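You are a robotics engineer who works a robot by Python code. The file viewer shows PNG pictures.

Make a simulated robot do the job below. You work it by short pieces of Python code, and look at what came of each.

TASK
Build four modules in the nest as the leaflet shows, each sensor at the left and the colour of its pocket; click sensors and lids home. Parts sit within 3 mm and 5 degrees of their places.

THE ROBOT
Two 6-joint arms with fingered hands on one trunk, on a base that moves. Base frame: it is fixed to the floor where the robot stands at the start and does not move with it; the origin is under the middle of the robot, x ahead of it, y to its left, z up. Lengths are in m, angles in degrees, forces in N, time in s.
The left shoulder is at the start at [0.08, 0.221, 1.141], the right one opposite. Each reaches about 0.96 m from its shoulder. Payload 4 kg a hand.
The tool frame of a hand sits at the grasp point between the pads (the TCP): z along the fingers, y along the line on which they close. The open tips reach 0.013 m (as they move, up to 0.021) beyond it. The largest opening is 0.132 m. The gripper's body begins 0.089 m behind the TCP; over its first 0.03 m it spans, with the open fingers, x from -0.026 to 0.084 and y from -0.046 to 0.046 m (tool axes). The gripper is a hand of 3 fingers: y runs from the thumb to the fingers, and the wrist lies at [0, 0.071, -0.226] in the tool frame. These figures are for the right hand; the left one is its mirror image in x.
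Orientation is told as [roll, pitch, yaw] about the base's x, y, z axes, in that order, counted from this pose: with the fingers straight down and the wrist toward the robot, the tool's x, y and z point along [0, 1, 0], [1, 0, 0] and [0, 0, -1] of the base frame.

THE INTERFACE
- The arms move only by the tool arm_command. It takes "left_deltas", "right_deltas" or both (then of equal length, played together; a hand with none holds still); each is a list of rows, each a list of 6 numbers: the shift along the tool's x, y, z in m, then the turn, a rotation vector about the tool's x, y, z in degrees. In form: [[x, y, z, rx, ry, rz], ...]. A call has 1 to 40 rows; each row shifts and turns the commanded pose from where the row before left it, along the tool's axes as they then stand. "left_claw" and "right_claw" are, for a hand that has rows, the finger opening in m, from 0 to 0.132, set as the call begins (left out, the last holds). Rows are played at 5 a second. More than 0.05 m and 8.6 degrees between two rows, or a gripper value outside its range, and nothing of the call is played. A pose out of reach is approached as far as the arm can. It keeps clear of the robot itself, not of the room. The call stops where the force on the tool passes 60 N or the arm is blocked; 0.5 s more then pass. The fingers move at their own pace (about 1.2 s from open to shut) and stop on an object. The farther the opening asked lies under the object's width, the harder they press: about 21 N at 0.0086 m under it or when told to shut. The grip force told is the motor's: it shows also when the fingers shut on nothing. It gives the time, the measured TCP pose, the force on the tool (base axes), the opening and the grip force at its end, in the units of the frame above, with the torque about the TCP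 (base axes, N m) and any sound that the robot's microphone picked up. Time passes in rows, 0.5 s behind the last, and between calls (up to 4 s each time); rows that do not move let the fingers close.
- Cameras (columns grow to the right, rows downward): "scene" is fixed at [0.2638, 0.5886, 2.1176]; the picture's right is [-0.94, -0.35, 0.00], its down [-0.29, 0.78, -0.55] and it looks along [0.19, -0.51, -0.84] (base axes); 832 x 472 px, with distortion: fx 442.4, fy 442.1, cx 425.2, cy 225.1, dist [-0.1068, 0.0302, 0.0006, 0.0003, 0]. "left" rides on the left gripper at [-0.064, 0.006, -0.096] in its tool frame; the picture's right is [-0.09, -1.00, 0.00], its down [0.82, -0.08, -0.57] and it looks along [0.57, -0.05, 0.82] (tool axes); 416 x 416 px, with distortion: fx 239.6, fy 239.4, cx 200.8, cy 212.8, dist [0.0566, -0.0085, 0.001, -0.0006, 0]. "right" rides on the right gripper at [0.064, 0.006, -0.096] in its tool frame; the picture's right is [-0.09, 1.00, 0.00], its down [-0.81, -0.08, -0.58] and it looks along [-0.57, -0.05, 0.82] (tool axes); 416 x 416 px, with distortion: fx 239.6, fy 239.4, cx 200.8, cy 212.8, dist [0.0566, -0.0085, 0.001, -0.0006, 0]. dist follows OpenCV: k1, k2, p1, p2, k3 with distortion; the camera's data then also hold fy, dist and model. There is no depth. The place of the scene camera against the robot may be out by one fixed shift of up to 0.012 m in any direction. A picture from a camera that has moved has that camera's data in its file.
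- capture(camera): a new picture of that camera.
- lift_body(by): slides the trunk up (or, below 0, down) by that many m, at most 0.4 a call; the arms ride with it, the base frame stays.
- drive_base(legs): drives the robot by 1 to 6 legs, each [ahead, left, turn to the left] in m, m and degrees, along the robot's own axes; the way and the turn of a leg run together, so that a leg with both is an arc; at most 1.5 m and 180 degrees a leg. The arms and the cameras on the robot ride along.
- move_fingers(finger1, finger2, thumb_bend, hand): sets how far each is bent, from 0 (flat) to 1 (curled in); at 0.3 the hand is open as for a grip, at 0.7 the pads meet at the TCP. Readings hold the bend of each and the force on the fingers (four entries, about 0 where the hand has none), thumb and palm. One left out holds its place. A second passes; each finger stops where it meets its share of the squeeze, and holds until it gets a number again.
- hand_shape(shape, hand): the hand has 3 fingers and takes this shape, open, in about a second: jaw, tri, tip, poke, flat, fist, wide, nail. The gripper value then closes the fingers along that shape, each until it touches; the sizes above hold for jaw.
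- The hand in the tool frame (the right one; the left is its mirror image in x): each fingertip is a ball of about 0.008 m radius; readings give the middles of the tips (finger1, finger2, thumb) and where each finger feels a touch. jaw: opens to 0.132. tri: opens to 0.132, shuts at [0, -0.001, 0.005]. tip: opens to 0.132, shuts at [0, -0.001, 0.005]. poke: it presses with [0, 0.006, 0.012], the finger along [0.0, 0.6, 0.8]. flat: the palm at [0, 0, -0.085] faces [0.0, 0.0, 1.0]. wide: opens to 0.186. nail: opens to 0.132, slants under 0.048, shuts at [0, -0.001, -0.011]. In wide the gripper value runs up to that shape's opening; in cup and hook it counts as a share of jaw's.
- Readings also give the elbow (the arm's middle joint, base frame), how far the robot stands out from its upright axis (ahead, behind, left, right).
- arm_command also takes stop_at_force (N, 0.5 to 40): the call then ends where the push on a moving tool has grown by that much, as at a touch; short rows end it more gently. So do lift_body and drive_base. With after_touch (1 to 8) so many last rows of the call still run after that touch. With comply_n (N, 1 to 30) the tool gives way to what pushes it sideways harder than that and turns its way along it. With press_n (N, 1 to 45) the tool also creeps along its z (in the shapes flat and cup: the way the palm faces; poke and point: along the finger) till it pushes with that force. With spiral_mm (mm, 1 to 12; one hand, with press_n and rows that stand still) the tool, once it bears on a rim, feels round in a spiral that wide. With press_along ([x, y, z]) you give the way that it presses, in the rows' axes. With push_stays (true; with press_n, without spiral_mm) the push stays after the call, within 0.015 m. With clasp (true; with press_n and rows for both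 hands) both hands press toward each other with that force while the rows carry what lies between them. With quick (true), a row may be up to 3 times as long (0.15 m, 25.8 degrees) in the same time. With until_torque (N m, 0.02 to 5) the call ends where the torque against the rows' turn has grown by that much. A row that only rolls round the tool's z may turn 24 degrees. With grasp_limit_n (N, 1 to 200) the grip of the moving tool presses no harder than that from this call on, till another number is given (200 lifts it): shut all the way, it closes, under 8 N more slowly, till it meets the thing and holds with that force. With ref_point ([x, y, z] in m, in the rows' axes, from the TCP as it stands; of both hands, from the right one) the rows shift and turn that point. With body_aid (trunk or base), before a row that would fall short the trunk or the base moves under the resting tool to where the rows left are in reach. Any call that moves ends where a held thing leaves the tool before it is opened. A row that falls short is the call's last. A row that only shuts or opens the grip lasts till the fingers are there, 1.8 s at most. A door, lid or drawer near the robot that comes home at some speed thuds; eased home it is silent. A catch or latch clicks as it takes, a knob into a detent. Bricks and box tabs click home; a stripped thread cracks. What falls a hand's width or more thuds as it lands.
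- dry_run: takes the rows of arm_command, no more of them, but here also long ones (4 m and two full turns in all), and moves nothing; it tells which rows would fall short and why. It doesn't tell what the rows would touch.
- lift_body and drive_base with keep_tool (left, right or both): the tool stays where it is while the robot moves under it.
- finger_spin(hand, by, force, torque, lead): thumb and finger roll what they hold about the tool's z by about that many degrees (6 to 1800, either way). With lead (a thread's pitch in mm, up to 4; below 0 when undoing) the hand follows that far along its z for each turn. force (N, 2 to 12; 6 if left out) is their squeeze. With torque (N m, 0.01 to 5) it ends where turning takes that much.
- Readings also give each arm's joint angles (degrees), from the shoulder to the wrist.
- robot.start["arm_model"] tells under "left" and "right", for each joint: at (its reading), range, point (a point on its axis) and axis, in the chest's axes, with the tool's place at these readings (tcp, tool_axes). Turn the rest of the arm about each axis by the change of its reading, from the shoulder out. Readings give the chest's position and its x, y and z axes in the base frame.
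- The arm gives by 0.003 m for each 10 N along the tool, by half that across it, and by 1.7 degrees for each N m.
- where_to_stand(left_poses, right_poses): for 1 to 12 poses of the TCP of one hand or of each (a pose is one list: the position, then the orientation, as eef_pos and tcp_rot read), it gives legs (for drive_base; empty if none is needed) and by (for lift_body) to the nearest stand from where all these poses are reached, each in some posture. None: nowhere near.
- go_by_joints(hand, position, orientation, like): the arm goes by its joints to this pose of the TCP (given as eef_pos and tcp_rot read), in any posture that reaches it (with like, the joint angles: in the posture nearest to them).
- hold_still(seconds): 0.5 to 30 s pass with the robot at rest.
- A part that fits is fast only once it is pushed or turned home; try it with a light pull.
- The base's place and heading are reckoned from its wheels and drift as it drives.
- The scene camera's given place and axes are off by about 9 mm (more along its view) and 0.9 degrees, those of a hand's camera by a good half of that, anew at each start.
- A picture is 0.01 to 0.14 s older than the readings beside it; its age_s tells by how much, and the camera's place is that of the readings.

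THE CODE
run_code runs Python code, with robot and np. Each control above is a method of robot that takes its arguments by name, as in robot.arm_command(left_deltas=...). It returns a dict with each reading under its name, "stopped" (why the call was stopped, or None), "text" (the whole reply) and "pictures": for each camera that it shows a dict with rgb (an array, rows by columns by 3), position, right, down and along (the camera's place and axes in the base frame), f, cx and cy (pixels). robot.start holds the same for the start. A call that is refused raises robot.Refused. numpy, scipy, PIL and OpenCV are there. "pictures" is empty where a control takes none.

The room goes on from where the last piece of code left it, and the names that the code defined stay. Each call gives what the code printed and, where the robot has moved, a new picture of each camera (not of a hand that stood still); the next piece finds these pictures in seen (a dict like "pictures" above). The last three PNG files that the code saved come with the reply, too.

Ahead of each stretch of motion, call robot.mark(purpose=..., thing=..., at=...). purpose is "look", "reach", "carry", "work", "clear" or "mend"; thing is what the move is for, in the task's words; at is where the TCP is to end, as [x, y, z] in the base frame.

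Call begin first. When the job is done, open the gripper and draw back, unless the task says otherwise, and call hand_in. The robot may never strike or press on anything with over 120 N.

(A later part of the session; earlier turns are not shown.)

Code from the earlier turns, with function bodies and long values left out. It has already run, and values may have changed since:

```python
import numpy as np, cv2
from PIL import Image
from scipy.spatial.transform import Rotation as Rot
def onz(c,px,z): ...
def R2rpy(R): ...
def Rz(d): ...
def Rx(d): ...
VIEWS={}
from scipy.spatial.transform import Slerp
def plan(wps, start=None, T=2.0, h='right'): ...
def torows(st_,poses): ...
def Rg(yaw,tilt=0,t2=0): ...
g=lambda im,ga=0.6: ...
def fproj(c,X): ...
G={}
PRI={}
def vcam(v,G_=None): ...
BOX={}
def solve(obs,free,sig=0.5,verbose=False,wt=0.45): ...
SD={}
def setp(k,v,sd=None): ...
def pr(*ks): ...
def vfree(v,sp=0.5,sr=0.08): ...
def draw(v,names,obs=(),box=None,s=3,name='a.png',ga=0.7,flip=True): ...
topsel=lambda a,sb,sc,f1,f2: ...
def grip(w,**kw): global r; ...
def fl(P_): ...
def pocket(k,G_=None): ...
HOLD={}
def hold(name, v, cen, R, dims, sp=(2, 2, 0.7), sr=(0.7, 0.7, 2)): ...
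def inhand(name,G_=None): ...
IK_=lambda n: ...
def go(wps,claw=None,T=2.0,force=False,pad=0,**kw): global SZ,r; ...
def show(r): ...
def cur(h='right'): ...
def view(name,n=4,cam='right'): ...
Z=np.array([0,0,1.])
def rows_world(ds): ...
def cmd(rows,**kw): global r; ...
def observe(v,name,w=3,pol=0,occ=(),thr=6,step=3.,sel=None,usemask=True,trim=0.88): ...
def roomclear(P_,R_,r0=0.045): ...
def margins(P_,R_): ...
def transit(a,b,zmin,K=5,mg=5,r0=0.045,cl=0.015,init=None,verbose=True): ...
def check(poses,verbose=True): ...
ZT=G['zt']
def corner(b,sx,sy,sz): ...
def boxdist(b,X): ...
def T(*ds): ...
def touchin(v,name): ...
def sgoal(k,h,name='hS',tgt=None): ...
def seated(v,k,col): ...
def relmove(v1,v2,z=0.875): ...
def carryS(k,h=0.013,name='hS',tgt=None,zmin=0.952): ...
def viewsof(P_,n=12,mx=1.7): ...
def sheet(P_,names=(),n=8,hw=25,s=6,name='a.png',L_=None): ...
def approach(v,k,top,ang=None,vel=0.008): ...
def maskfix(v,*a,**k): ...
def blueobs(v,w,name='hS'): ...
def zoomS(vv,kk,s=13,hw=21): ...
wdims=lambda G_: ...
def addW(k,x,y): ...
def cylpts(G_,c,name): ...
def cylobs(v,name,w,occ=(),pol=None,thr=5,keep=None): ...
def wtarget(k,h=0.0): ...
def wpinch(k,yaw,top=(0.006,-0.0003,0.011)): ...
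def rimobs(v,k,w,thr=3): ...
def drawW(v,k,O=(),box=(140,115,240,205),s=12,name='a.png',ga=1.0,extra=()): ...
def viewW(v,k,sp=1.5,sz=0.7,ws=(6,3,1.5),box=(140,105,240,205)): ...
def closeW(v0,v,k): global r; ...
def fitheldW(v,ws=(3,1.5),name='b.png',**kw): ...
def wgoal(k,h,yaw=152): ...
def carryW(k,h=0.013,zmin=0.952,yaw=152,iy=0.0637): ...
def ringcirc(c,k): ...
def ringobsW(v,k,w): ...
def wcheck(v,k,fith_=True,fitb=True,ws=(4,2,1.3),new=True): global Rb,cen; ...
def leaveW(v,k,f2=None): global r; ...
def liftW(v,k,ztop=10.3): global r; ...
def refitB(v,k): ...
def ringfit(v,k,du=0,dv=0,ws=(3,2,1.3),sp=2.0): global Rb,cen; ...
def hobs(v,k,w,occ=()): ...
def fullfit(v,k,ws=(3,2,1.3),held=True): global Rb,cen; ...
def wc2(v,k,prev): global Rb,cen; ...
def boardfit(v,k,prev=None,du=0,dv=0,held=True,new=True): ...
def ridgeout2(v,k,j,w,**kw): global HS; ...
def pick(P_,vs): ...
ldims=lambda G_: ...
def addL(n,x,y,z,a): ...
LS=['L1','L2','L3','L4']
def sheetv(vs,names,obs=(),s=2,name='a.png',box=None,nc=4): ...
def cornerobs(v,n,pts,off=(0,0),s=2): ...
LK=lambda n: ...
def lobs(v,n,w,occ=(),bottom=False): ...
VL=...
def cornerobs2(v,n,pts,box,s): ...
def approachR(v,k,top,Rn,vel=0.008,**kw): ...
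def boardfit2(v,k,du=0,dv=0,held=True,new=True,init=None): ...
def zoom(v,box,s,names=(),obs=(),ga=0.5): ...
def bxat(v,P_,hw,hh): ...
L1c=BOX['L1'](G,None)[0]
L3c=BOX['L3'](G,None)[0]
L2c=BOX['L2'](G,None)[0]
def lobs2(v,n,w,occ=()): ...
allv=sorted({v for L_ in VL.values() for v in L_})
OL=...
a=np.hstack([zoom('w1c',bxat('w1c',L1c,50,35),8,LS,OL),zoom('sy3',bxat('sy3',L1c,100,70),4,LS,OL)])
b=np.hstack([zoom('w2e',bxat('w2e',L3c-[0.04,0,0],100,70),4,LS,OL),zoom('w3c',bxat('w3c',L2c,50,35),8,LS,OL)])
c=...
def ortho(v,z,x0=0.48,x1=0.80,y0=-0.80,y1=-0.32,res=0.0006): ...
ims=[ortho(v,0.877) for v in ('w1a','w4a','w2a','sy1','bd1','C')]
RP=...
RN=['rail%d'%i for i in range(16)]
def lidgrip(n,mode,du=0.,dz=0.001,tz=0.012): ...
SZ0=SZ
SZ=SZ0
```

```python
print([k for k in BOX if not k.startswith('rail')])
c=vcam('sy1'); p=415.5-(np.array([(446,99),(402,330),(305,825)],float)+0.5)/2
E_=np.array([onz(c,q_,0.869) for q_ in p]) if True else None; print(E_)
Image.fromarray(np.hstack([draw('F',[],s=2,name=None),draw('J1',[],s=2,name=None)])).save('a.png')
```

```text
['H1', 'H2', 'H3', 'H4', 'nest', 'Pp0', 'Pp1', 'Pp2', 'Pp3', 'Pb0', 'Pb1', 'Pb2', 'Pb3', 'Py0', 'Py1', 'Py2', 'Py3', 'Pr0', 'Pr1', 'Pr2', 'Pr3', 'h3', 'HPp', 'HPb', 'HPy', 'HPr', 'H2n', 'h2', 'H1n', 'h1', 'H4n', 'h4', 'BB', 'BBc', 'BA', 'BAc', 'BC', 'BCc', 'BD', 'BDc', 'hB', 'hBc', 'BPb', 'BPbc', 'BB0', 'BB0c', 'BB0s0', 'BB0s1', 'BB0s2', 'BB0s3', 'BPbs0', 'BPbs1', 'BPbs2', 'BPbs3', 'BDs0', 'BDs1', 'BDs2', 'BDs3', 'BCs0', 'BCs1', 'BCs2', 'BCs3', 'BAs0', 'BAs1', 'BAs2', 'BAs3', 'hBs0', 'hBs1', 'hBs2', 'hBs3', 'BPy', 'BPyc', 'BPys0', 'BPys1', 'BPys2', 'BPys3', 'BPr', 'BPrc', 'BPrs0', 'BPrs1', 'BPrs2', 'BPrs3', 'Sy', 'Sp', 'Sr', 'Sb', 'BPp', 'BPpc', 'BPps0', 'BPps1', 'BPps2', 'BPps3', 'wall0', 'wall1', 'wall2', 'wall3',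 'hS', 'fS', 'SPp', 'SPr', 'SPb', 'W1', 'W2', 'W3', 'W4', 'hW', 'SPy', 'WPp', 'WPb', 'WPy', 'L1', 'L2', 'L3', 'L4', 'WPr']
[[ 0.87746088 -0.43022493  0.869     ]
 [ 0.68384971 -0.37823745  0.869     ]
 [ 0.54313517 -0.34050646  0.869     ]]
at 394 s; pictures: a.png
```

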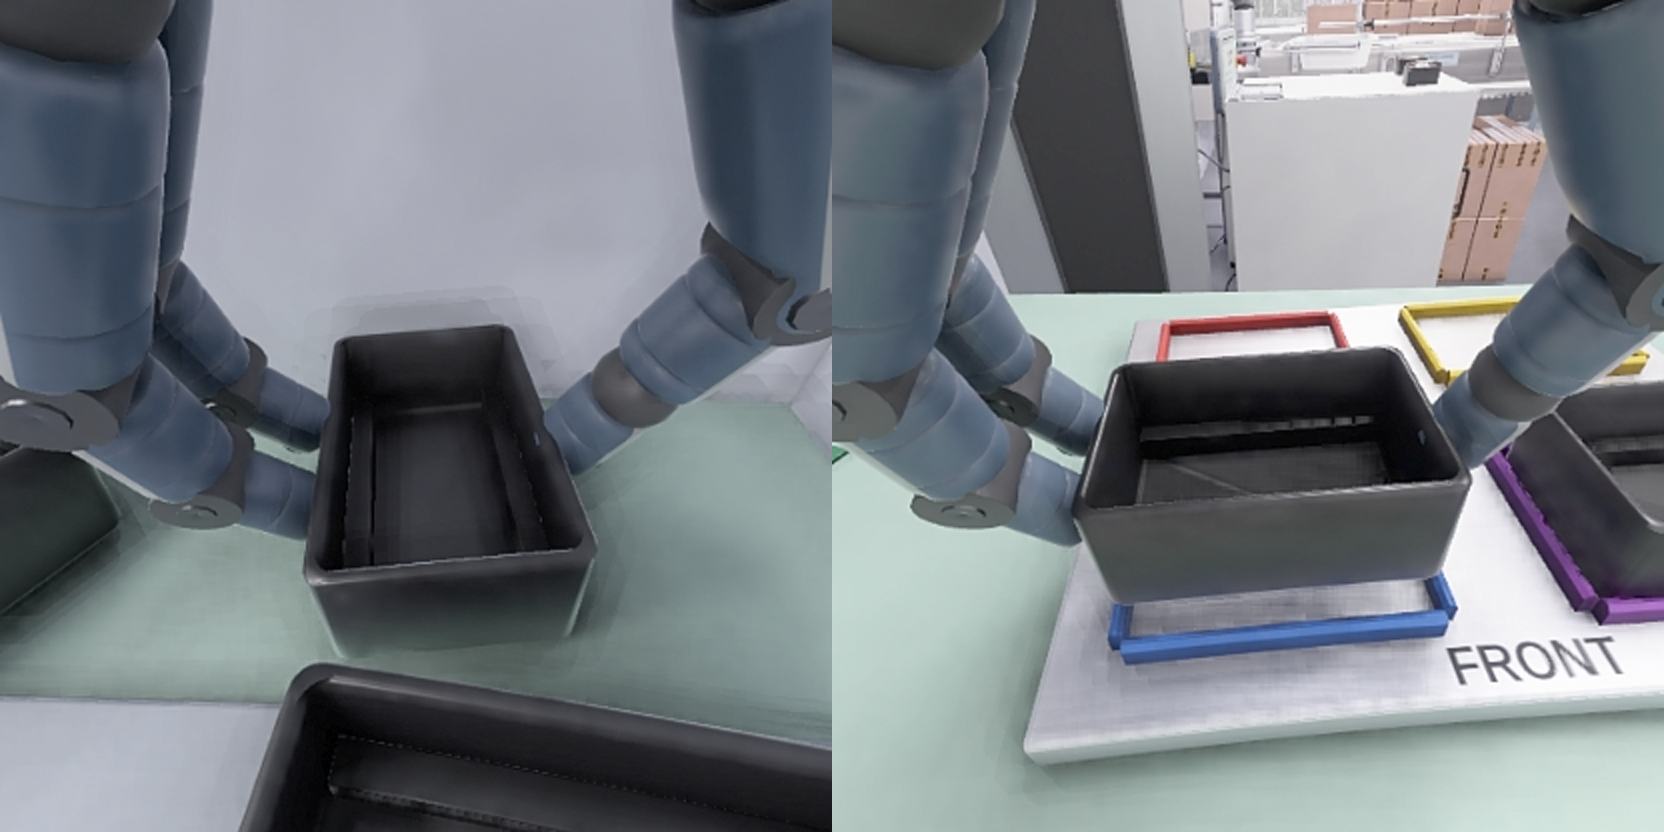

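```python
e_=(E_[0]-E_[2])/np.linalg.norm(E_[0]-E_[2]); n_=np.cross(Z,e_)
BOX['mat']=lambda G_,c,cc=(E_[0]+E_[2])/2-n_*0.25-Z*0.004,R_=np.c_[e_,n_,Z]:(cc,R_,(0.3,0.25,0.004),0.)
def tipsph(op):
    h=op/2+0.0085; S_=[]
    for x,s_,z in ((0.012,1,0.005),(-0.012,1,0.005),(0,-1,0.003)):
        c_=np.array([x,s_*h,z]); S_.append((c_,0.008))
        for d in (0.008,0.016): S_.append((c_+d*np.array([0,s_*0.7,-0.7]),0.0085))
        for dx in (-0.005,0.005): S_.append((np.array([x+dx,s_*(h-0.002),0.0125]),0.0005))
    return S_
def gripclear(P_,R_,op,n,gone=()):
    S_=tipsph(op); X=P_+np.array([s_[0] for s_ in S_])@R_.T; rad=np.array([s_[1] for s_ in S_]); out={}
    out['table']=(X[:,2]-rad).min()-ZT
    for k in ['mat']+RN+[l for l in LS if l!=n and l not in gone]:
        out[k]=(boxdist(BOX[k](G,None),X)-rad).min()
    k=sorted(out,key=out.get)[:2]; return {q:round(out[q]*1e3,1) for q in k}
def lidgrip(n,mode,du=0.,hf=0.0,ht=0.002):
    # hf, ht: height of the finger balls and of the thumb ball over the plate's mid plane
    b=BOX[n](G,None); R_=b[1]
    Rt=np.c_[-R_[:,0],R_[:,1],-R_[:,2]] if mode==0 else np.c_[R_[:,1],R_[:,0],-R_[:,2]]
    D=2*b[2][1-mode]+0.013; a=np.degrees((ht-hf-0.002)/D); Rt=Rt@Rx(a)
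    c_=b[0]+R_[:,mode]*du+R_[:,2]*(hf+ht)/2
    return c_-Rt[:,2]*0.004,Rt
P_,R_=lidgrip('L1',0,0,0,0.004); b=BOX['L1'](G,None); print([(b[1].T@(P_+R_@s_[0]-b[0])*1e3).round(1) for s_ in tipsph(0.05)[::5]])
for n,mode,dus in (('L1',0,(-0.02,-0.015,0,0.012,0.018)),('L1',1,(0,0.005)),('L2',0,(0,-0.006,-0.012)),('L4',0,(0,0.006,0.012)),('L3',1,(0,))):
    for du in dus:
        for hf,ht in ((0,0.002),(0.001,0.001),(0.001,0.003)):
            P_,R_=lidgrip(n,mode,du,hf,ht); w=(G['lW'],G['lL'])[mode]; m,q=margins(P_,R_)
            print(n,mode,du,hf,ht,gripclear(P_,R_,w+0.010,n,gone=('L2','L4') if n=='L3' else ()),gripclear(P_,R_,w-0.002,n,gone=('L2','L4') if n=='L3' else ()),np.round(m[3:]).astype(int))
```

```text
[array([-12. ,  33.5,  -0. ]), array([12. , 33.5, -0. ]), array([  0. , -33.5,   4. ])]
L1 0 -0.02 0 0.002 {'mat': np.float64(-1.8), 'table': np.float64(5.8)} {'mat': np.float64(-1.1), 'rail0': np.float64(4.4)} [58 42 32 80]
L1 0 -0.02 0.001 0.001 {'mat': np.float64(-0.6), 'table': np.float64(6.9)} {'mat': np.float64(-0.5), 'rail0': np.float64(4.4)} [57 43 30 78]
L1 0 -0.02 0.001 0.003 {'mat': np.float64(-0.8), 'table': np.float64(6.7)} {'mat': np.float64(-0.5), 'rail0': np.float64(4.4)} [58 42 32 80]
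L1 0 -0.015 0 0.002 {'mat': np.float64(-2.2), 'rail0': np.float64(3.8)} {'mat': np.float64(-1.9), 'rail0': np.float64(0.3)} [58 42 32 78]
L1 0 -0.015 0.001 0.001 {'mat': np.float64(-1.0), 'rail0': np.float64(3.8)} {'mat': np.float64(-0.9), 'rail0': np.float64(0.4)} [57 43 31 77]
L1 0 -0.015 0.001 0.003 {'mat': np.float64(-1.3), 'rail0': np.float64(3.8)} {'mat': np.float64(-0.9), 'rail0': np.float64(0.5)} [58 42 32 78]
L1 0 0 0 0.002 {'mat': np.float64(-1.1), 'rail0': np.float64(-0.2)} {'mat': np.float64(-0.5), 'rail0': np.float64(-0.5)} [58 42 34 73]
L1 0 0 0.001 0.001 {'rail0': np.float64(-0.7), 'mat': np.float64(-0.4)} {'rail0': np.float64(-0.8), 'mat': np.float64(0.1)} [57 43 33 72]
L1 0 0 0.001 0.003 {'mat': np.float64(-0.5), 'rail0': np.float64(0.2)} {'rail0': np.float64(-0.5), 'mat': np.float64(0.1)} [58 42 34 74]
L1 0 0.012 0 0.002 {'mat': np.float64(-1.4), 'table': np.float64(0.5)} {'mat': np.float64(-2.3), 'table': np.float64(1.2)} [58 42 36 70]
L1 0 0.012 0.001 0.001 {'mat': np.float64(-0.5), 'table': np.float64(1.6)} {'mat': np.float64(-1.3), 'table': np.float64(2.2)} [57 43 35 68]
L1 0 0.012 0.001 0.003 {'mat': np.float64(-0.5), 'table': np.float64(1.5)} {'mat': np.float64(-1.3), 'table': np.float64(2.2)} [58 42 36 70]
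L1 0 0.018 0 0.002 {'table': np.float64(-0.5), 'mat': np.float64(1.9)} {'mat': np.float64(-0.7), 'table': np.float64(0.3)} [58 42 37 68]
L1 0 0.018 0.001 0.001 {'table': np.float64(0.6), 'mat': np.float64(1.5)} {'mat': np.float64(-0.5), 'table': np.float64(1.2)} [57 43 36 66]
L1 0 0.018 0.001 0.003 {'table': np.float64(0.5), 'mat': np.float64(2.2)} {'mat': np.float64(-0.5), 'table': np.float64(1.2)} [57 43 37 68]
L1 1 0 0 0.002 {'table': np.float64(-0.7), 'mat': np.float64(9.4)} {'table': np.float64(0.3), 'mat': np.float64(4.9)} [  9  91 118  27]
L1 1 0 0.001 0.001 {'table': np.float64(0.3), 'mat': np.float64(8.7)} {'table': np.float64(1.2), 'mat': np.float64(5.4)} [ 10  90 118  29]
L1 1 0 0.001 0.003 {'table': np.float64(0.3), 'mat': np.float64(9.8)} {'table': np.float64(1.2), 'mat': np.float64(5.4)} [  9  91 118  27]
L1 1 0.005 0 0.002 {'table': np.float64(-1.3), 'rail8': np.float64(7.9)} {'table': np.float64(-0.3), 'rail8': np.float64(5.2)} [  9  91 118  29]
L1 1 0.005 0.001 0.001 {'table': np.float64(-0.3), 'rail8': np.float64(7.8)} {'table': np.float64(0.6), 'rail8': np.float64(5.2)} [  9  91 118  31]
L1 1 0.005 0.001 0.003 {'table': np.float64(-0.3), 'rail8': np.float64(7.9)} {'table': np.float64(0.7), 'rail8': np.float64(5.3)} [  9  91 118  29]
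L2 0 0 0 0.002 {'mat': np.float64(-0.5), 'rail2': np.float64(1.9)} {'mat': np.float64(-0.5), 'rail2': np.float64(0.7)} [65 35  3 17]
L2 0 0 0.001 0.001 {'mat': np.float64(-0.7), 'rail2': np.float64(3.1)} {'mat': np.float64(-0.5), 'rail2': np.float64(1.7)} [65 35  3 14]
L2 0 0 0.001 0.003 {'mat': np.float64(-0.5), 'rail2': np.float64(2.9)} {'mat': np.float64(0.4), 'rail2': np.float64(1.7)} [65 35  3 17]
L2 0 -0.006 0 0.002 {'mat': np.float64(-0.5), 'rail2': np.float64(1.8)} {'mat': np.float64(-0.0), 'rail2': np.float64(0.6)} [65 35  3 18]
L2 0 -0.006 0.001 0.001 {'mat': np.float64(-0.5), 'rail2': np.float64(2.9)} {'mat': np.float64(-0.5), 'rail2': np.float64(1.6)} [65 35  3 14]
L2 0 -0.006 0.001 0.003 {'mat': np.float64(0.0), 'rail2': np.float64(2.7)} {'mat': np.float64(0.9), 'rail2': np.float64(1.6)} [65 35  3 18]
L2 0 -0.012 0 0.002 {'mat': np.float64(-0.4), 'rail2': np.float64(2.1)} {'mat': np.float64(0.5), 'rail2': np.float64(2.1)} [65 35  2 18]
L2 0 -0.012 0.001 0.001 {'mat': np.float64(-0.5), 'rail2': np.float64(3.3)} {'mat': np.float64(-0.4), 'rail2': np.float64(2.8)} [64 36  2 15]
L2 0 -0.012 0.001 0.003 {'mat': np.float64(0.6), 'rail2': np.float64(3.1)} {'mat': np.float64(1.5), 'rail2': np.float64(2.8)} [65 35  2 18]
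L4 0 0 0 0.002 {'mat': np.float64(-0.5), 'rail14': np.float64(5.6)} {'mat': np.float64(-0.5), 'table': np.float64(7.0)} [63 37  8 28]
L4 0 0 0.001 0.001 {'mat': np.float64(-1.0), 'table': np.float64(5.0)} {'mat': np.float64(-0.5), 'table': np.float64(6.1)} [62 38  7 25]
L4 0 0 0.001 0.003 {'mat': np.float64(-0.5), 'rail14': np.float64(5.9)} {'mat': np.float64(0.0), 'table': np.float64(8.0)} [63 37  8 28]
L4 0 0.006 0 0.002 {'mat': np.float64(-0.5), 'table': np.float64(6.6)} {'mat': np.float64(-0.5), 'table': np.float64(7.5)} [63 37  9 27]
L4 0 0.006 0.001 0.001 {'mat': np.float64(-0.6), 'table': np.float64(5.5)} {'mat': np.float64(-0.5), 'table': np.float64(6.6)} [62 38  8 24]
L4 0 0.006 0.001 0.003 {'mat': np.float64(-0.4), 'table': np.float64(7.6)} {'mat': np.float64(0.5), 'rail13': np.float64(8.0)} [63 37  9 28]
L4 0 0.012 0 0.002 {'mat': np.float64(-0.5), 'rail12': np.float64(6.9)} {'mat': np.float64(0.0), 'table': np.float64(8.0)} [63 37  9 27]
L4 0 0.012 0.001 0.001 {'mat': np.float64(-0.5), 'table': np.float64(6.0)} {'mat': np.float64(-0.5), 'table': np.float64(7.1)} [62 38  9 24]
L4 0 0.012 0.001 0.003 {'mat': np.float64(0.1), 'rail12': np.float64(7.8)} {'mat': np.float64(1.0), 'table': np.float64(9.0)} [63 37  9 27]
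L3 1 0 0 0.002 {'mat': np.float64(4.9), 'table': np.float64(12.9)} {'mat': np.float64(4.9), 'table': np.float64(12.9)} [58 42 73  2]
L3 1 0 0.001 0.001 {'mat': np.float64(4.3), 'table': np.float64(12.2)} {'mat': np.float64(4.4), 'table': np.float64(12.3)} [58 42 71  1]
L3 1 0 0.001 0.003 {'mat': np.float64(5.9), 'table': np.float64(13.9)} {'mat': np.float64(5.9), 'table': np.float64(13.9)} [58 42 73  2]
at 394 s; pictures: none, as the robot has not moved
```

```python
PG,RG=lidgrip('L1',1,0,0.0012,0.002); print(PG,R2rpy(RG))
pre=PG-RG[:,2]*0.026
tr_=transit(cur(),(pre+Z*0.035,RG),0.955)
st_,poses=plan(tr_+[(pre,RG,0.02)]); w,qs=check(poses); rows=torows(st_,poses); print(robot.dry_run(right_deltas=rows)['text'][:400])
print(min(roomclear(*p_,0.06) for p_ in poses))
```

```text
[ 0.70093229 -0.40121204  0.8841942 ] [-6.87304499  8.68456752 38.66953603]
[[648, -24, 945, 152, 0, -2], [657, -86, 955, 133, 1, 0], [666, -148, 955, 114, 3, 2], [675, -210, 955, 96, 4, 3], [685, -274, 955, 78, 5, 5], [700, -350, 955, 62, 8, 5], [702, -396, 945, 40, 7, 9]]
rows 18 margins [85 36 43  2 67 48 38] max step 6.0 room 0.039 q_end [  22   25    0   61  -44 -110  -57]
every row is in reach
right fingertips at the last pose, as now bent (base frame): [[0.703, -0.382, 0.902], [0.774, -0.355, 0.898], [0.697, -0.402, 0.908]]
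0.03857302885616127
at 394 s; pictures: scene
```

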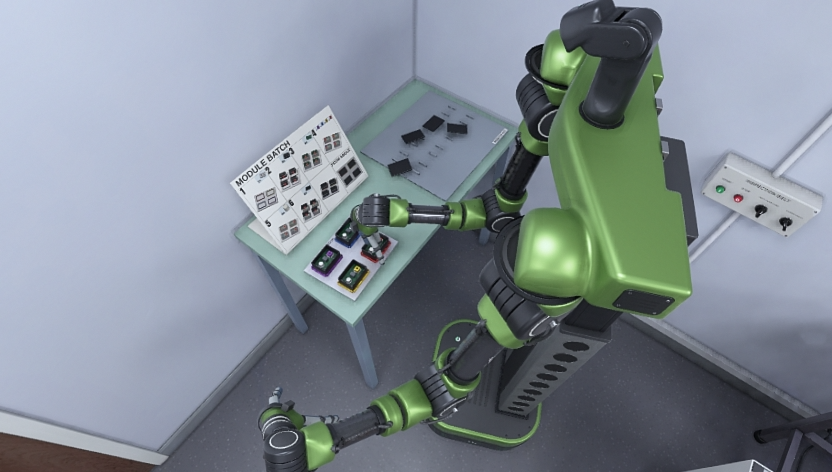

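```python
robot.mark(purpose='reach',thing='lid',at=fl(PG))
r=robot.hand_shape(shape='jaw',hand='right'); show(r)
tr_=transit(cur(),(pre+Z*0.035,RG),0.955,verbose=False)
go(tr_+[(pre,RG,0.02)],claw=0.097,grasp_limit_n=14)
print(r['right_fingertips'],r['right_bend'])
def viewL(v,n,ws=(8,4,2,1.5),sp=2.0,new=True,name='a.png',rot=1.0):
    if new: view(v); maskfix(v,90)
    ks=vfree(v)
    for i in (3,4,5): PRI[ks[i]]=(0,sp if i<5 else 0.8)
    for i in range(3): PRI[ks[i]]=(0,0.15)
    for q_,s_ in zip('apq',(0.7*rot,0.5*rot,0.5*rot)): PRI[n+q_]=(G[n+q_],s_)
    for w in ws:
        O=lobs2(v,n,w); solve(O,ks+([n+q_ for q_ in 'apq'] if w<3 else []),verbose=w<2)
    c=vcam(v); b=BOX[n](G,c); t=c['Rt'].T@(b[0]-c['Pt'])*1e3
    print('view',np.round([G[q_] for q_ in ks[3:]],1),np.round([SD[q_] for q_ in ks[3:]],1),'apq',np.round([G[n+q_] for q_ in 'apq'],1),'lid centre in tool',np.round(t,1))
    draw(v,[n],O,box=(50,50,350,270),s=4,name=name); return t
t=viewL('l1a','L1')
```

```text
t 395.2 stopped None | P [0.6483, -0.0243, 0.9451] rpy [-0.4, -2.1, 151.8] F [-0.2, -0.1, 0.6] M [-0.02, -0.01, -0.03] open 0.1308 grip 0.1 ff [0.1, 0.0, 0.0, 0.0, 0.1, 0.1]
rows 18 margins [85 36 43  2 67 48 38] max step 6.0 room 0.039 q_end [  22   25    0   61  -44 -110  -57]
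t 399.3 stopped None | P [0.7035, -0.3972, 0.9086] rpy [-6.8, 8.8, 39.2] F [0.6, 0.6, 0.1] M [0.02, -0.04, 0.02] open 0.0986 grip 0.0 ff [0.1, 0.0, 0.0, 0.0, 0.0, 0.0]
   err mm/deg [ 1.5 -0.9 -1.1] [-0.02  0.14  0.52]
[[0.0121, 0.056, 0.0058], [-0.0116, 0.0558, 0.0061], [0.0003, -0.0584, 0.0037]] [0.41, 0.41, 0.4]
l1a L1:104/0.09 L1:40/0.23
view [-0.5 -0.6  0.2] [0.1 0.2 0.2] apq [38.6  9.5 -6.7] lid centre in tool [ 2.2  1.  30.5]
at 399 s; pictures: scene, right, a.png
```

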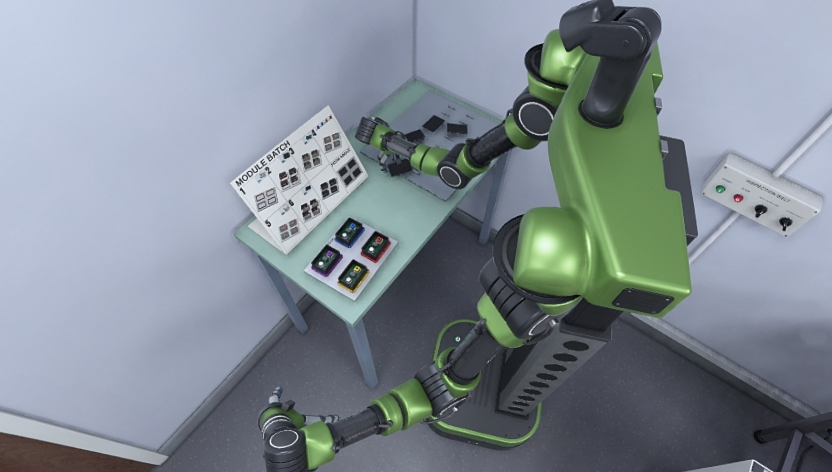

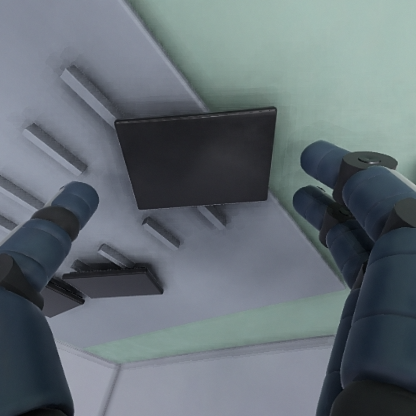

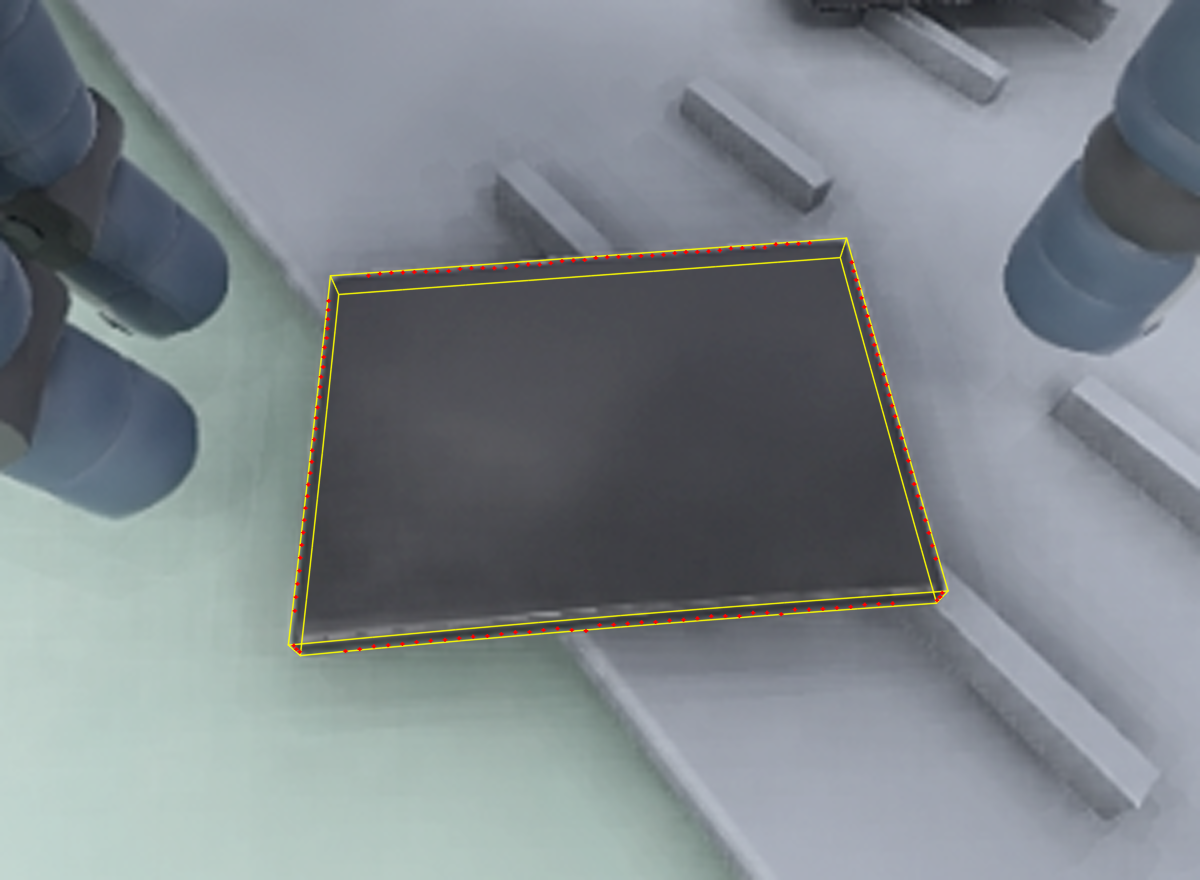

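```python
def approachL(v,n,gp,back=0.0,vel=0.009,gain=1.0,**kw):
    c=vcam(v); Pn,Rn=lidgrip(n,*gp); Pn=Pn-Rn[:,2]*back; P0,R0c=cur(); d=(Pn-c['Pt'])*gain; R1=Rn@c['Rt'].T@R0c
    dt=R0c.T@d; print('move (tool)',np.round(dt*1e3,1),np.round(np.degrees(Rot.from_matrix(R0c.T@R1).as_rotvec()),1))
    n_=max(2,int(np.ceil(abs(dt[2])/vel))+1); u=np.arange(1,n_+1)/n_; ul=np.minimum(u*1.8,1); uz=1-(1-u)**1.6; sl=Slerp([0,1],Rot.from_matrix(np.array([R0c,R1])))
    return cmd(torows((P0,R0c),[(P0+R0c@(dt*[a_,a_,z_]),sl(a_).as_matrix()) for a_,z_ in zip(ul,uz)]),**kw)
def tipsvs(v,n):
    c=vcam(v); b=BOX[n](G,c); X=c['Pt']+np.array(VIEWS[v]['tips'])@c['Rt'].T; print('tips in lid frame',np.round((X-b[0])@b[1]*1e3,1).tolist(),'tip z',np.round(X[:,2],4))
GP=(1,0,0.0012,0.002)
r=approachL('l1a','L1',GP,back=0.002,right_claw=0.092)
t=viewL('l1b','L1',ws=(5,2.5,1.5)); tipsvs('l1b','L1'); print(r.get('right_touch'))
```

```text
move (tool) [ 2.2  1.  22.9] [0.  0.2 0.5]
t 401.1 stopped None | P [0.6992, -0.4007, 0.8868] rpy [-6.8, 9.0, 38.8] F [-0.4, 0.9, 0.8] M [0.0, 0.02, -0.01] open 0.0941 grip 0.0 ff [0.0, 0.1, 0.0, 0.0, 0.0, 0.1]
l1b L1:108/0.14 L1:40/0.28
view [ 0.9 -0.5  0. ] [0.1 0.1 0.2] apq [38.5  9.7 -6.4] lid centre in tool [0.8 0.4 9. ]
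tips in lid frame [[53.7, 11.5, 4.1], [53.8, -12.5, 5.2], [-55.0, -1.2, 3.1]] tip z [0.8724 0.8761 0.8911]
None
at 401 s; pictures: scene, right, a.png
```

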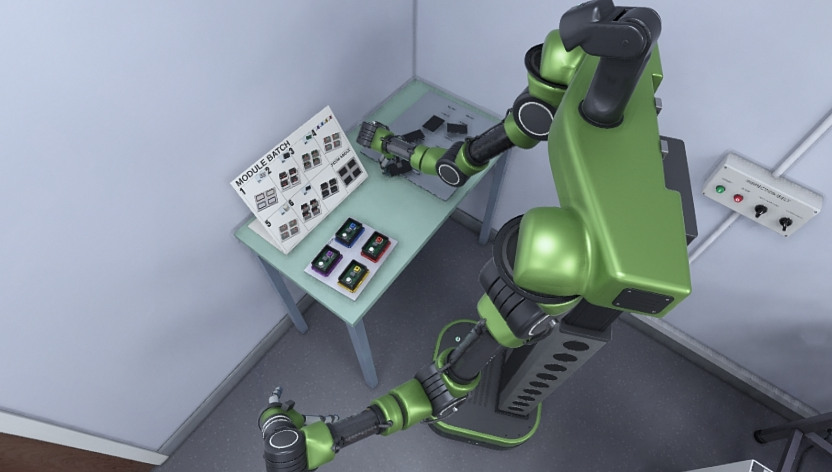

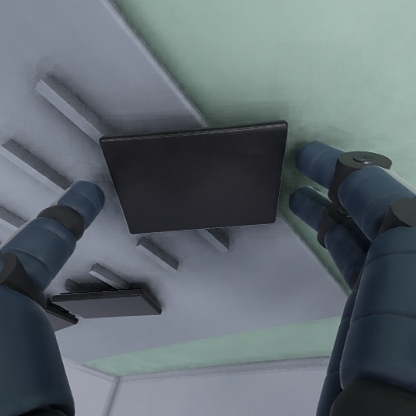

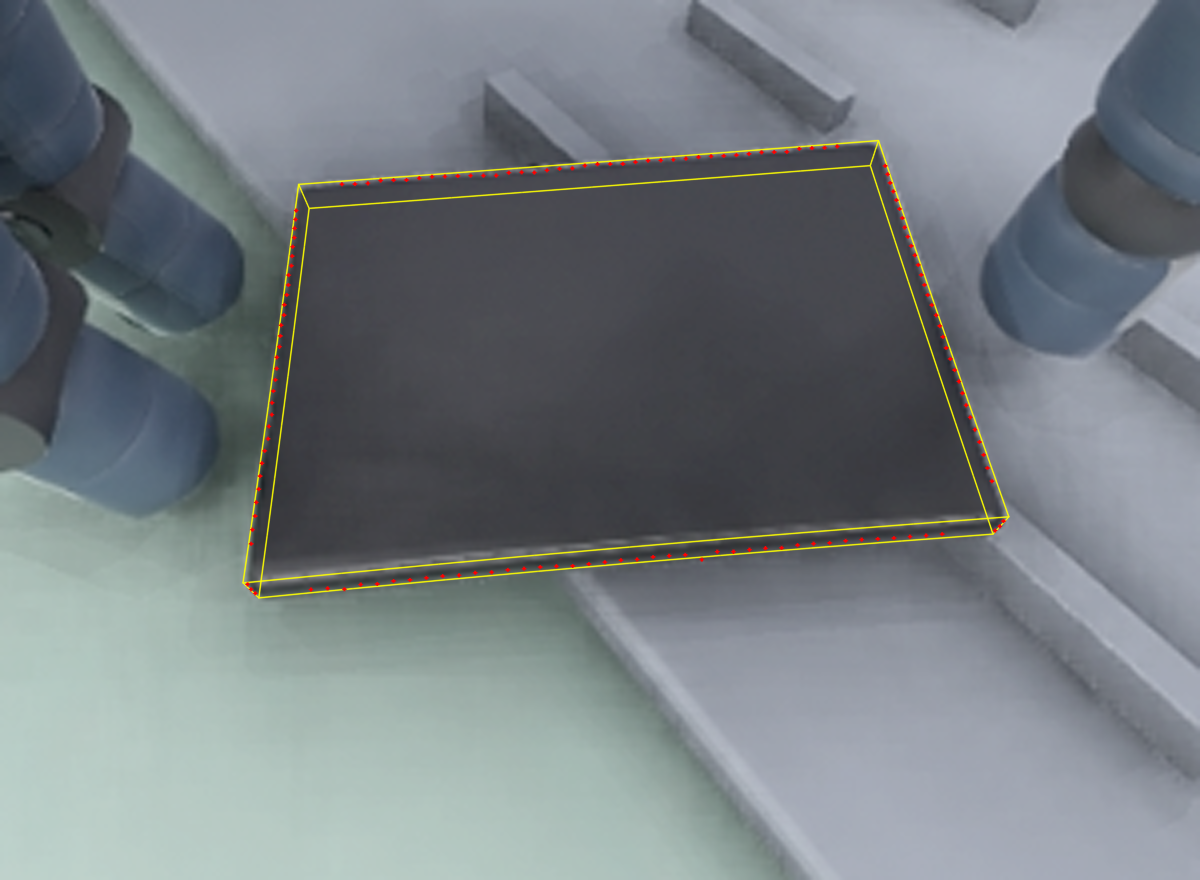

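```python
r=cmd(T((0.3,0.15,1.5),(0.1,0.05,1.0),(0,0,0.5)),stop_at_force=2.5)
t=viewL('l1c','L1',ws=(3,1.5)); tipsvs('l1c','L1'); print(r.get('right_touch'))
```

```text
t 402.6 stopped stopped in row 3 (right hand): the force on the tool changed by as much as was asked; the commanded pose now lies on the row's line, as far along as the tool got | P [0.7008, -0.3988, 0.8848] rpy [-6.7, 8.9, 38.9] F [-0.5, -0.6, 0.2] M [0.01, -0.02, -0.02] open 0.094 grip 0.0 ff [0.2, 0.0, 0.1, 0.0, 0.1, 0.0]
   > stopped in row 3 (right hand): the force on the tool changed by as much as was asked; the commanded pose now lies on the row's line, as far along as the tool got
l1c L1:103/0.12 L1:40/0.41
view [ 0.5 -0.5  0.6] [0.1 0.2 0.2] apq [38.4  9.8 -6. ] lid centre in tool [-0.7 -1.3  7.1]
tips in lid frame [[55.3, 13.2, 2.4], [55.5, -10.8, 3.6], [-53.4, 0.2, 1.1]] tip z [0.8702 0.8739 0.8888]
None
at 403 s; pictures: scene, a.png
```

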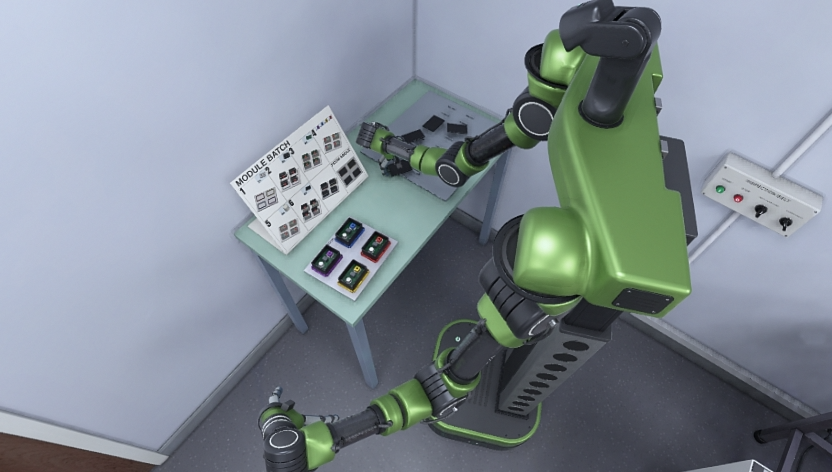

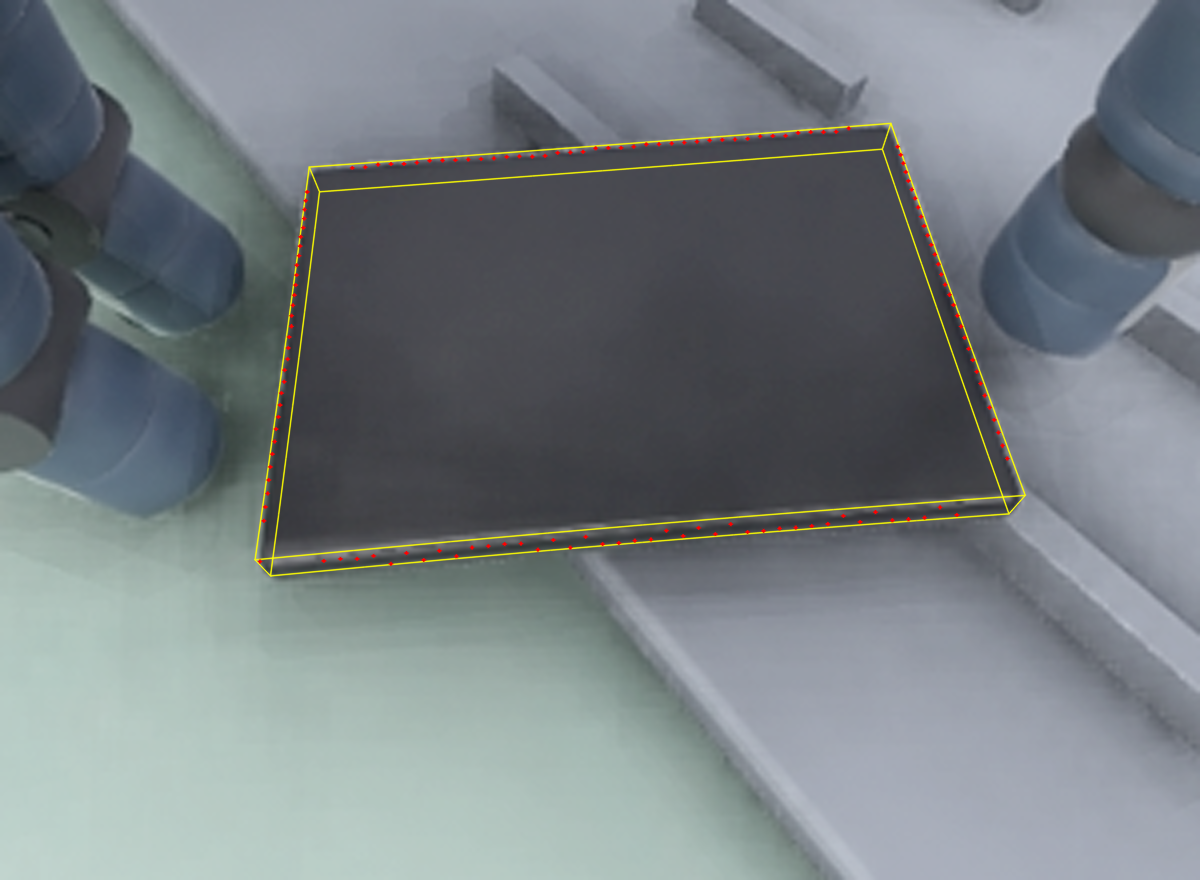

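```python
r=cmd(T((-0.1,-0.4,0.7,0,0.5,0),(0,0,0.6)),right_claw=0.085)
t=viewL('l1d','L1',ws=(3,1.5)); tipsvs('l1d','L1'); print(r.get('right_touch'))
c=vcam('l1d'); b=BOX['L1'](G,c); X=c['Pt']+np.array(r['right_fingertips'])@c['Rt'].T; hh=((X-b[0])@b[1]*1e3)[:,2]
if hh.max()<3.3 and hh.min()>-2:
    r=grip(0.06,grasp_limit_n=12); print(r.get('right_touch'))
    hold('hL','l1d',b[0],b[1],ldims,sp=(2,2,1.5),sr=(2,2,2))
def fitheldL(v,ws=(3,2,1.3),new=True,name='b.png',sel=None):
    if new: view(v); maskfix(v,90)
    for w in ws:
        O=[observe(v,'hL',w,1,[],sel=sel or (lambda a,sb,sc,f1,f2:(f1!=f2) and (a==2 or topsel(a,sb,sc,f1,f2))),trim=.88,thr=5),observe(v,'hL',min(w,2),0,[],sel=lambda a,sb,sc,f1,f2:(f1!=f2) and a!=2 and not topsel(a,sb,sc,f1,f2),trim=.88,thr=4)]
        solve(O,IK_('hL'),verbose=w<2)
    t,R_=inhand('hL'); X=(np.array(VIEWS[v]['tips'])-t)@R_*1e3
    print('inhand',np.round([G[q_] for q_ in IK_('hL')],1),'sd',np.round([SD[q_] for q_ in IK_('hL')],1),'centre',np.round(t*1e3,1),'normal',np.round(np.degrees(R_[:2,2]),1),'tips',np.round(X,1).tolist())
    draw(v,['hL'],O,box=(50,50,350,270),s=4,name=name); return O
if 'hL' in HOLD: O=fitheldL('l1e')
```

```text
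t 403.5 stopped None | P [0.6998, -0.3993, 0.8825] rpy [-6.2, 8.6, 38.3] F [0.2, 0.3, 1.3] M [0.05, -0.04, 0.03] open 0.0842 grip 0.1 ff [1.6, 0.1, 0.0, 0.0, 0.0, 0.0]
l1d L1:33/0.27 L1:40/0.50
view [-0.1 -0.   0.4] [0.2 0.2 0.4] apq [38.1  9.9 -5.8] lid centre in tool [-1.4 -0.2  4.7]
tips in lid frame [[49.6, 13.1, 0.1], [50.8, -10.6, 0.9], [-50.9, 0.9, -0.7]] tip z [0.8689 0.8719 0.8867]
[[0.0155, 0.0515, 0.0136], None, None]
t 404.8 stopped None | P [0.6999, -0.3994, 0.8823] rpy [-6.2, 8.6, 38.3] F [0.3, 1.1, 2.2] M [0.06, 0.02, -0.03] open 0.0768 grip 12.1 ff [6.8, 6.1, 0.0, 0.0, 11.7, 0.0]
tips [[0.0121, 0.0472, 0.0045], [-0.0117, 0.0474, 0.004], [-0.0003, -0.0468, 0.0046]]
[[0.0123, 0.0417, 0.0073], [-0.0112, 0.0414, 0.0053], [0.0003, -0.0415, 0.0062]]
l1e hL:28/0.19 hL:40/0.53
inhand [-0.2  0.6  0.5  1.7  0.9  0.1] sd [0.4 0.3 0.6 1.  1.2 0.5] centre [-0.8 -0.4  4.2] normal [-2.1  2.2] tips [[47.6, 12.8, 1.1], [47.8, -10.9, 2.4], [-46.3, 0.4, -2.2]]
at 405 s; pictures: scene, right, a.png, b.png
```

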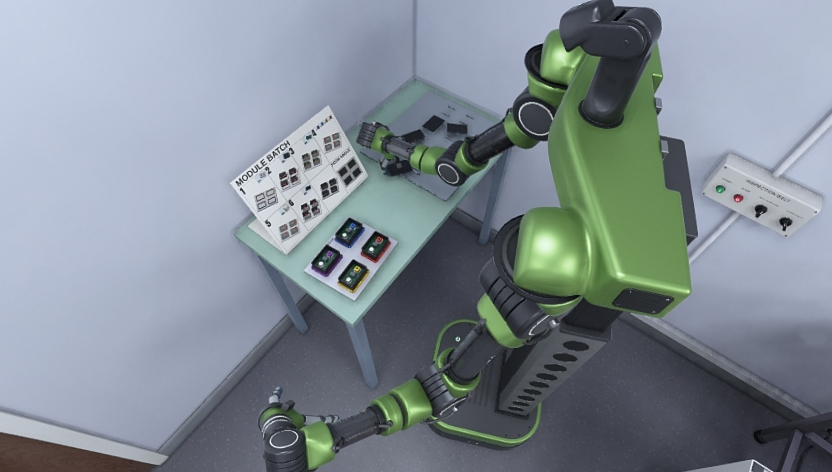

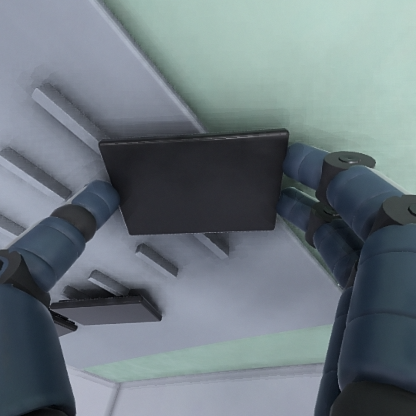

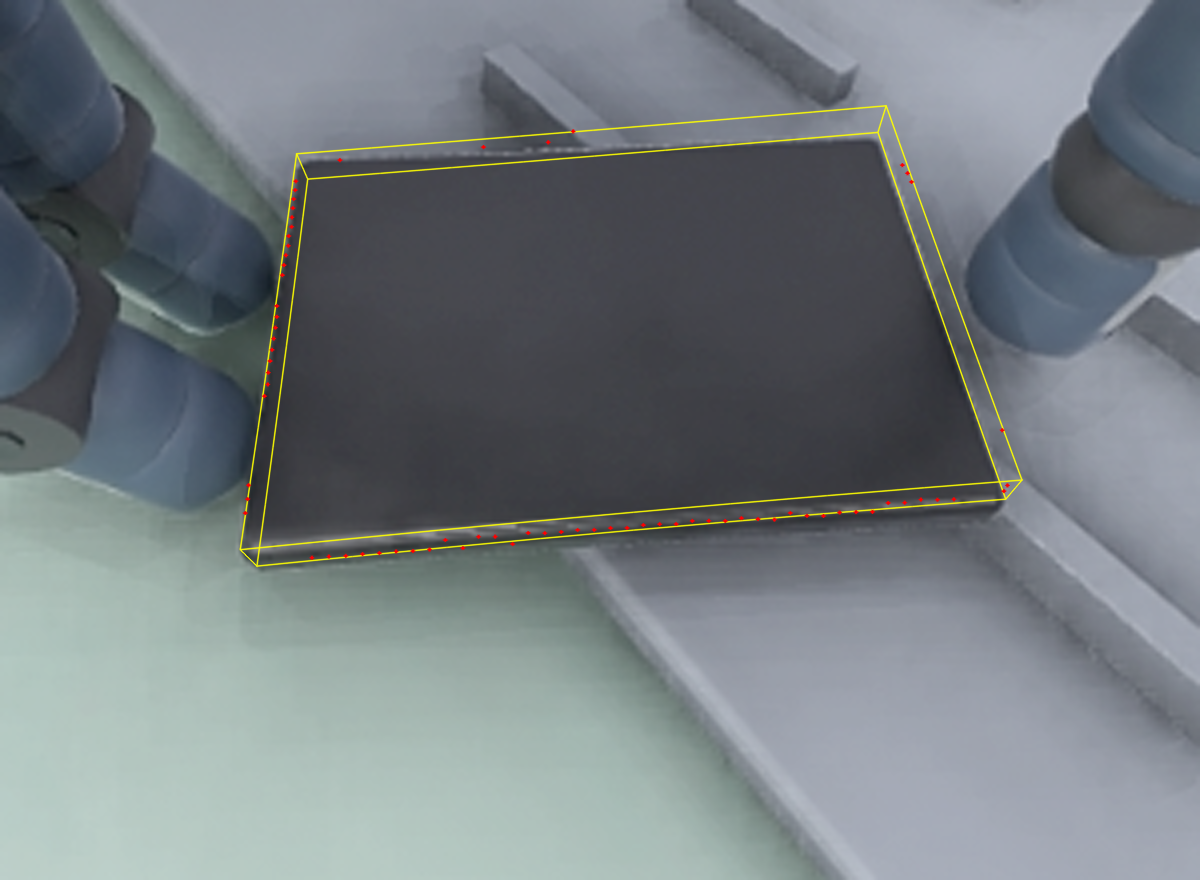

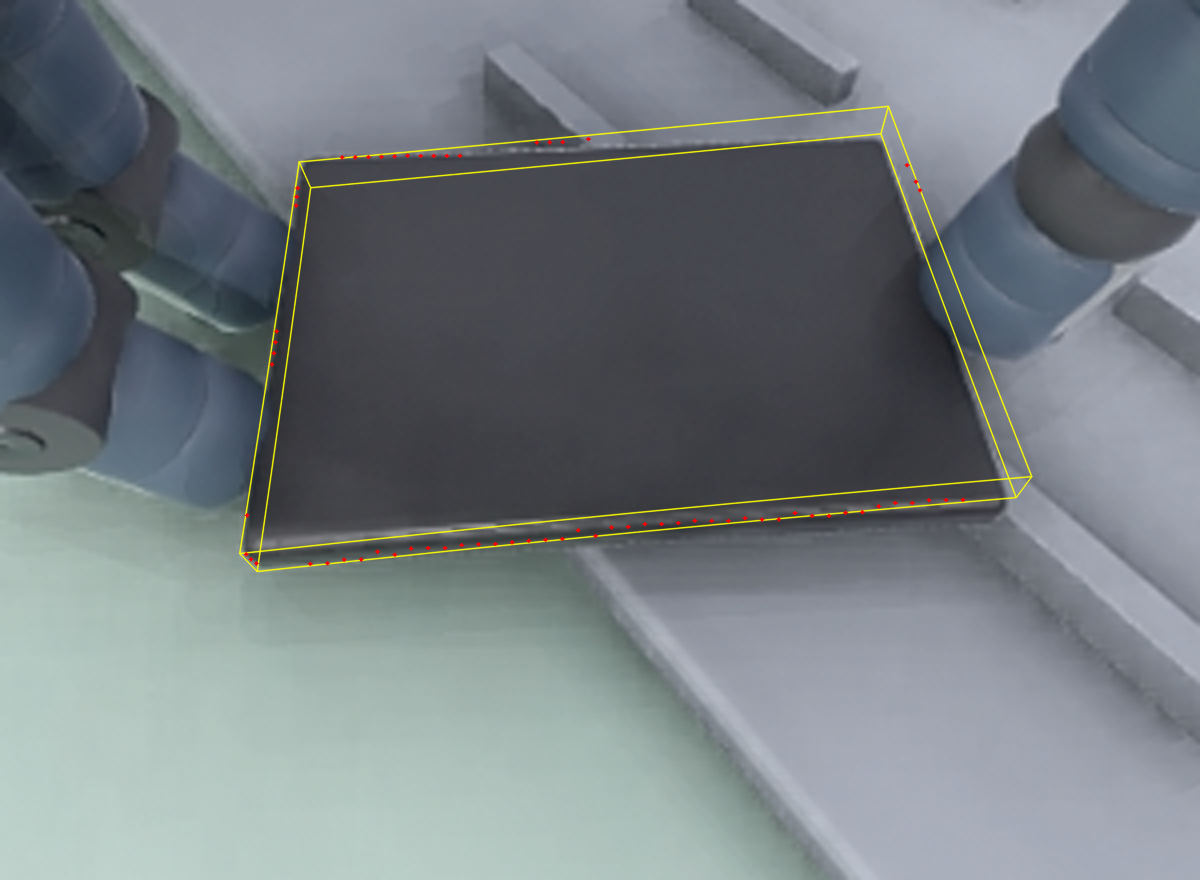

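```python
for q_ in IK_('hL'): PRI[q_]=(0,6); G[q_]=0
O=[cornerobs2('l1e','hL',[(300,160),(882,137),(1006,497),(242,540)],(50,50,350,270),4)]; solve(O,IK_('hL'),verbose=True)
O=fitheldL('l1e',new=False,ws=(2.5,1.5,1.3))
c=vcam('l1e'); b=BOX['hL'](G,c); print('corners z',np.round([corner(b,a,b_,-1)[2] for a,b_ in((1,1),(1,-1),(-1,-1),(-1,1))],4),'tilt',np.degrees(np.arccos(b[1][2,2])))
```

```text
l1e hLc:8/0.17
l1e hL:70/0.17 hL:39/0.16
l1e hL:69/0.16 hL:39/0.16
inhand [ 0.1  0.3 -2.2  2.1 -2.9 -0.6] sd [0.2 0.2 0.3 0.4 0.6 0.3] centre [-1.  -0.2  6.8] normal [-2.5 -1.6] tips [[47.3, 13.8, 0.4], [47.8, -10.0, 1.9], [-46.5, 0.3, 3.5]]
corners z [0.8665 0.87   0.88   0.8765] tilt 8.00280932176208
at 405 s; pictures: b.png
```

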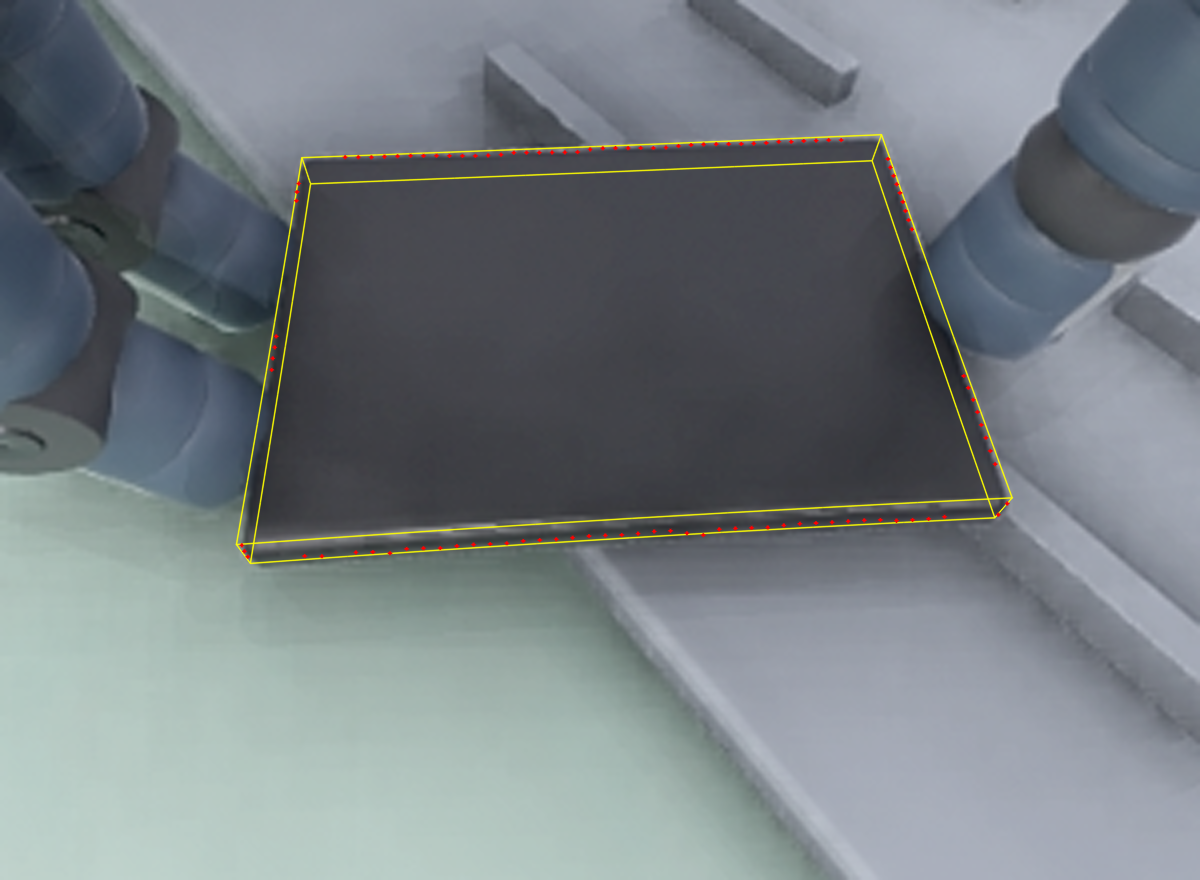

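```python
def lidtarget(k,h=0.0):
    b=BOX['H'+k](G,None); return b[0]+Z*(b[2][2]+G['lT']/2+h),b[1]
robot.mark(purpose='carry',thing='lid',at=fl(lidtarget('Pb')[0]+Z*0.005))
r=cmd(rows_world([Z*d*1e-3 for d in (1,2,3,4,4)])); print(r.get('right_touch'))
O=fitheldL('l1f')
```

```text
t 406.2 stopped None | P [0.7012, -0.3988, 0.8959] rpy [-6.2, 8.8, 38.2] F [-0.3, 0.1, 0.5] M [-0.01, -0.02, -0.02] open 0.0768 grip 12.0 ff [5.8, 6.5, 0.0, 0.0, 11.4, 0.1]
[[0.0117, 0.041, 0.0063], [-0.0111, 0.0395, 0.0063], [-0.0008, -0.0406, 0.0058]]
l1f hL:71/0.15 hL:40/0.16
inhand [-0.3  0.5 -2.3  1.7 -3.5 -0.6] sd [0.2 0.1 0.3 0.4 0.6 0.3] centre [-0.8 -0.6  6.9] normal [-2.1 -2.3] tips [[47.2, 12.8, 0.4], [46.9, -11.2, 1.3], [-46.1, 0.1, 4.1]]
at 406 s; pictures: scene, right, b.png
```

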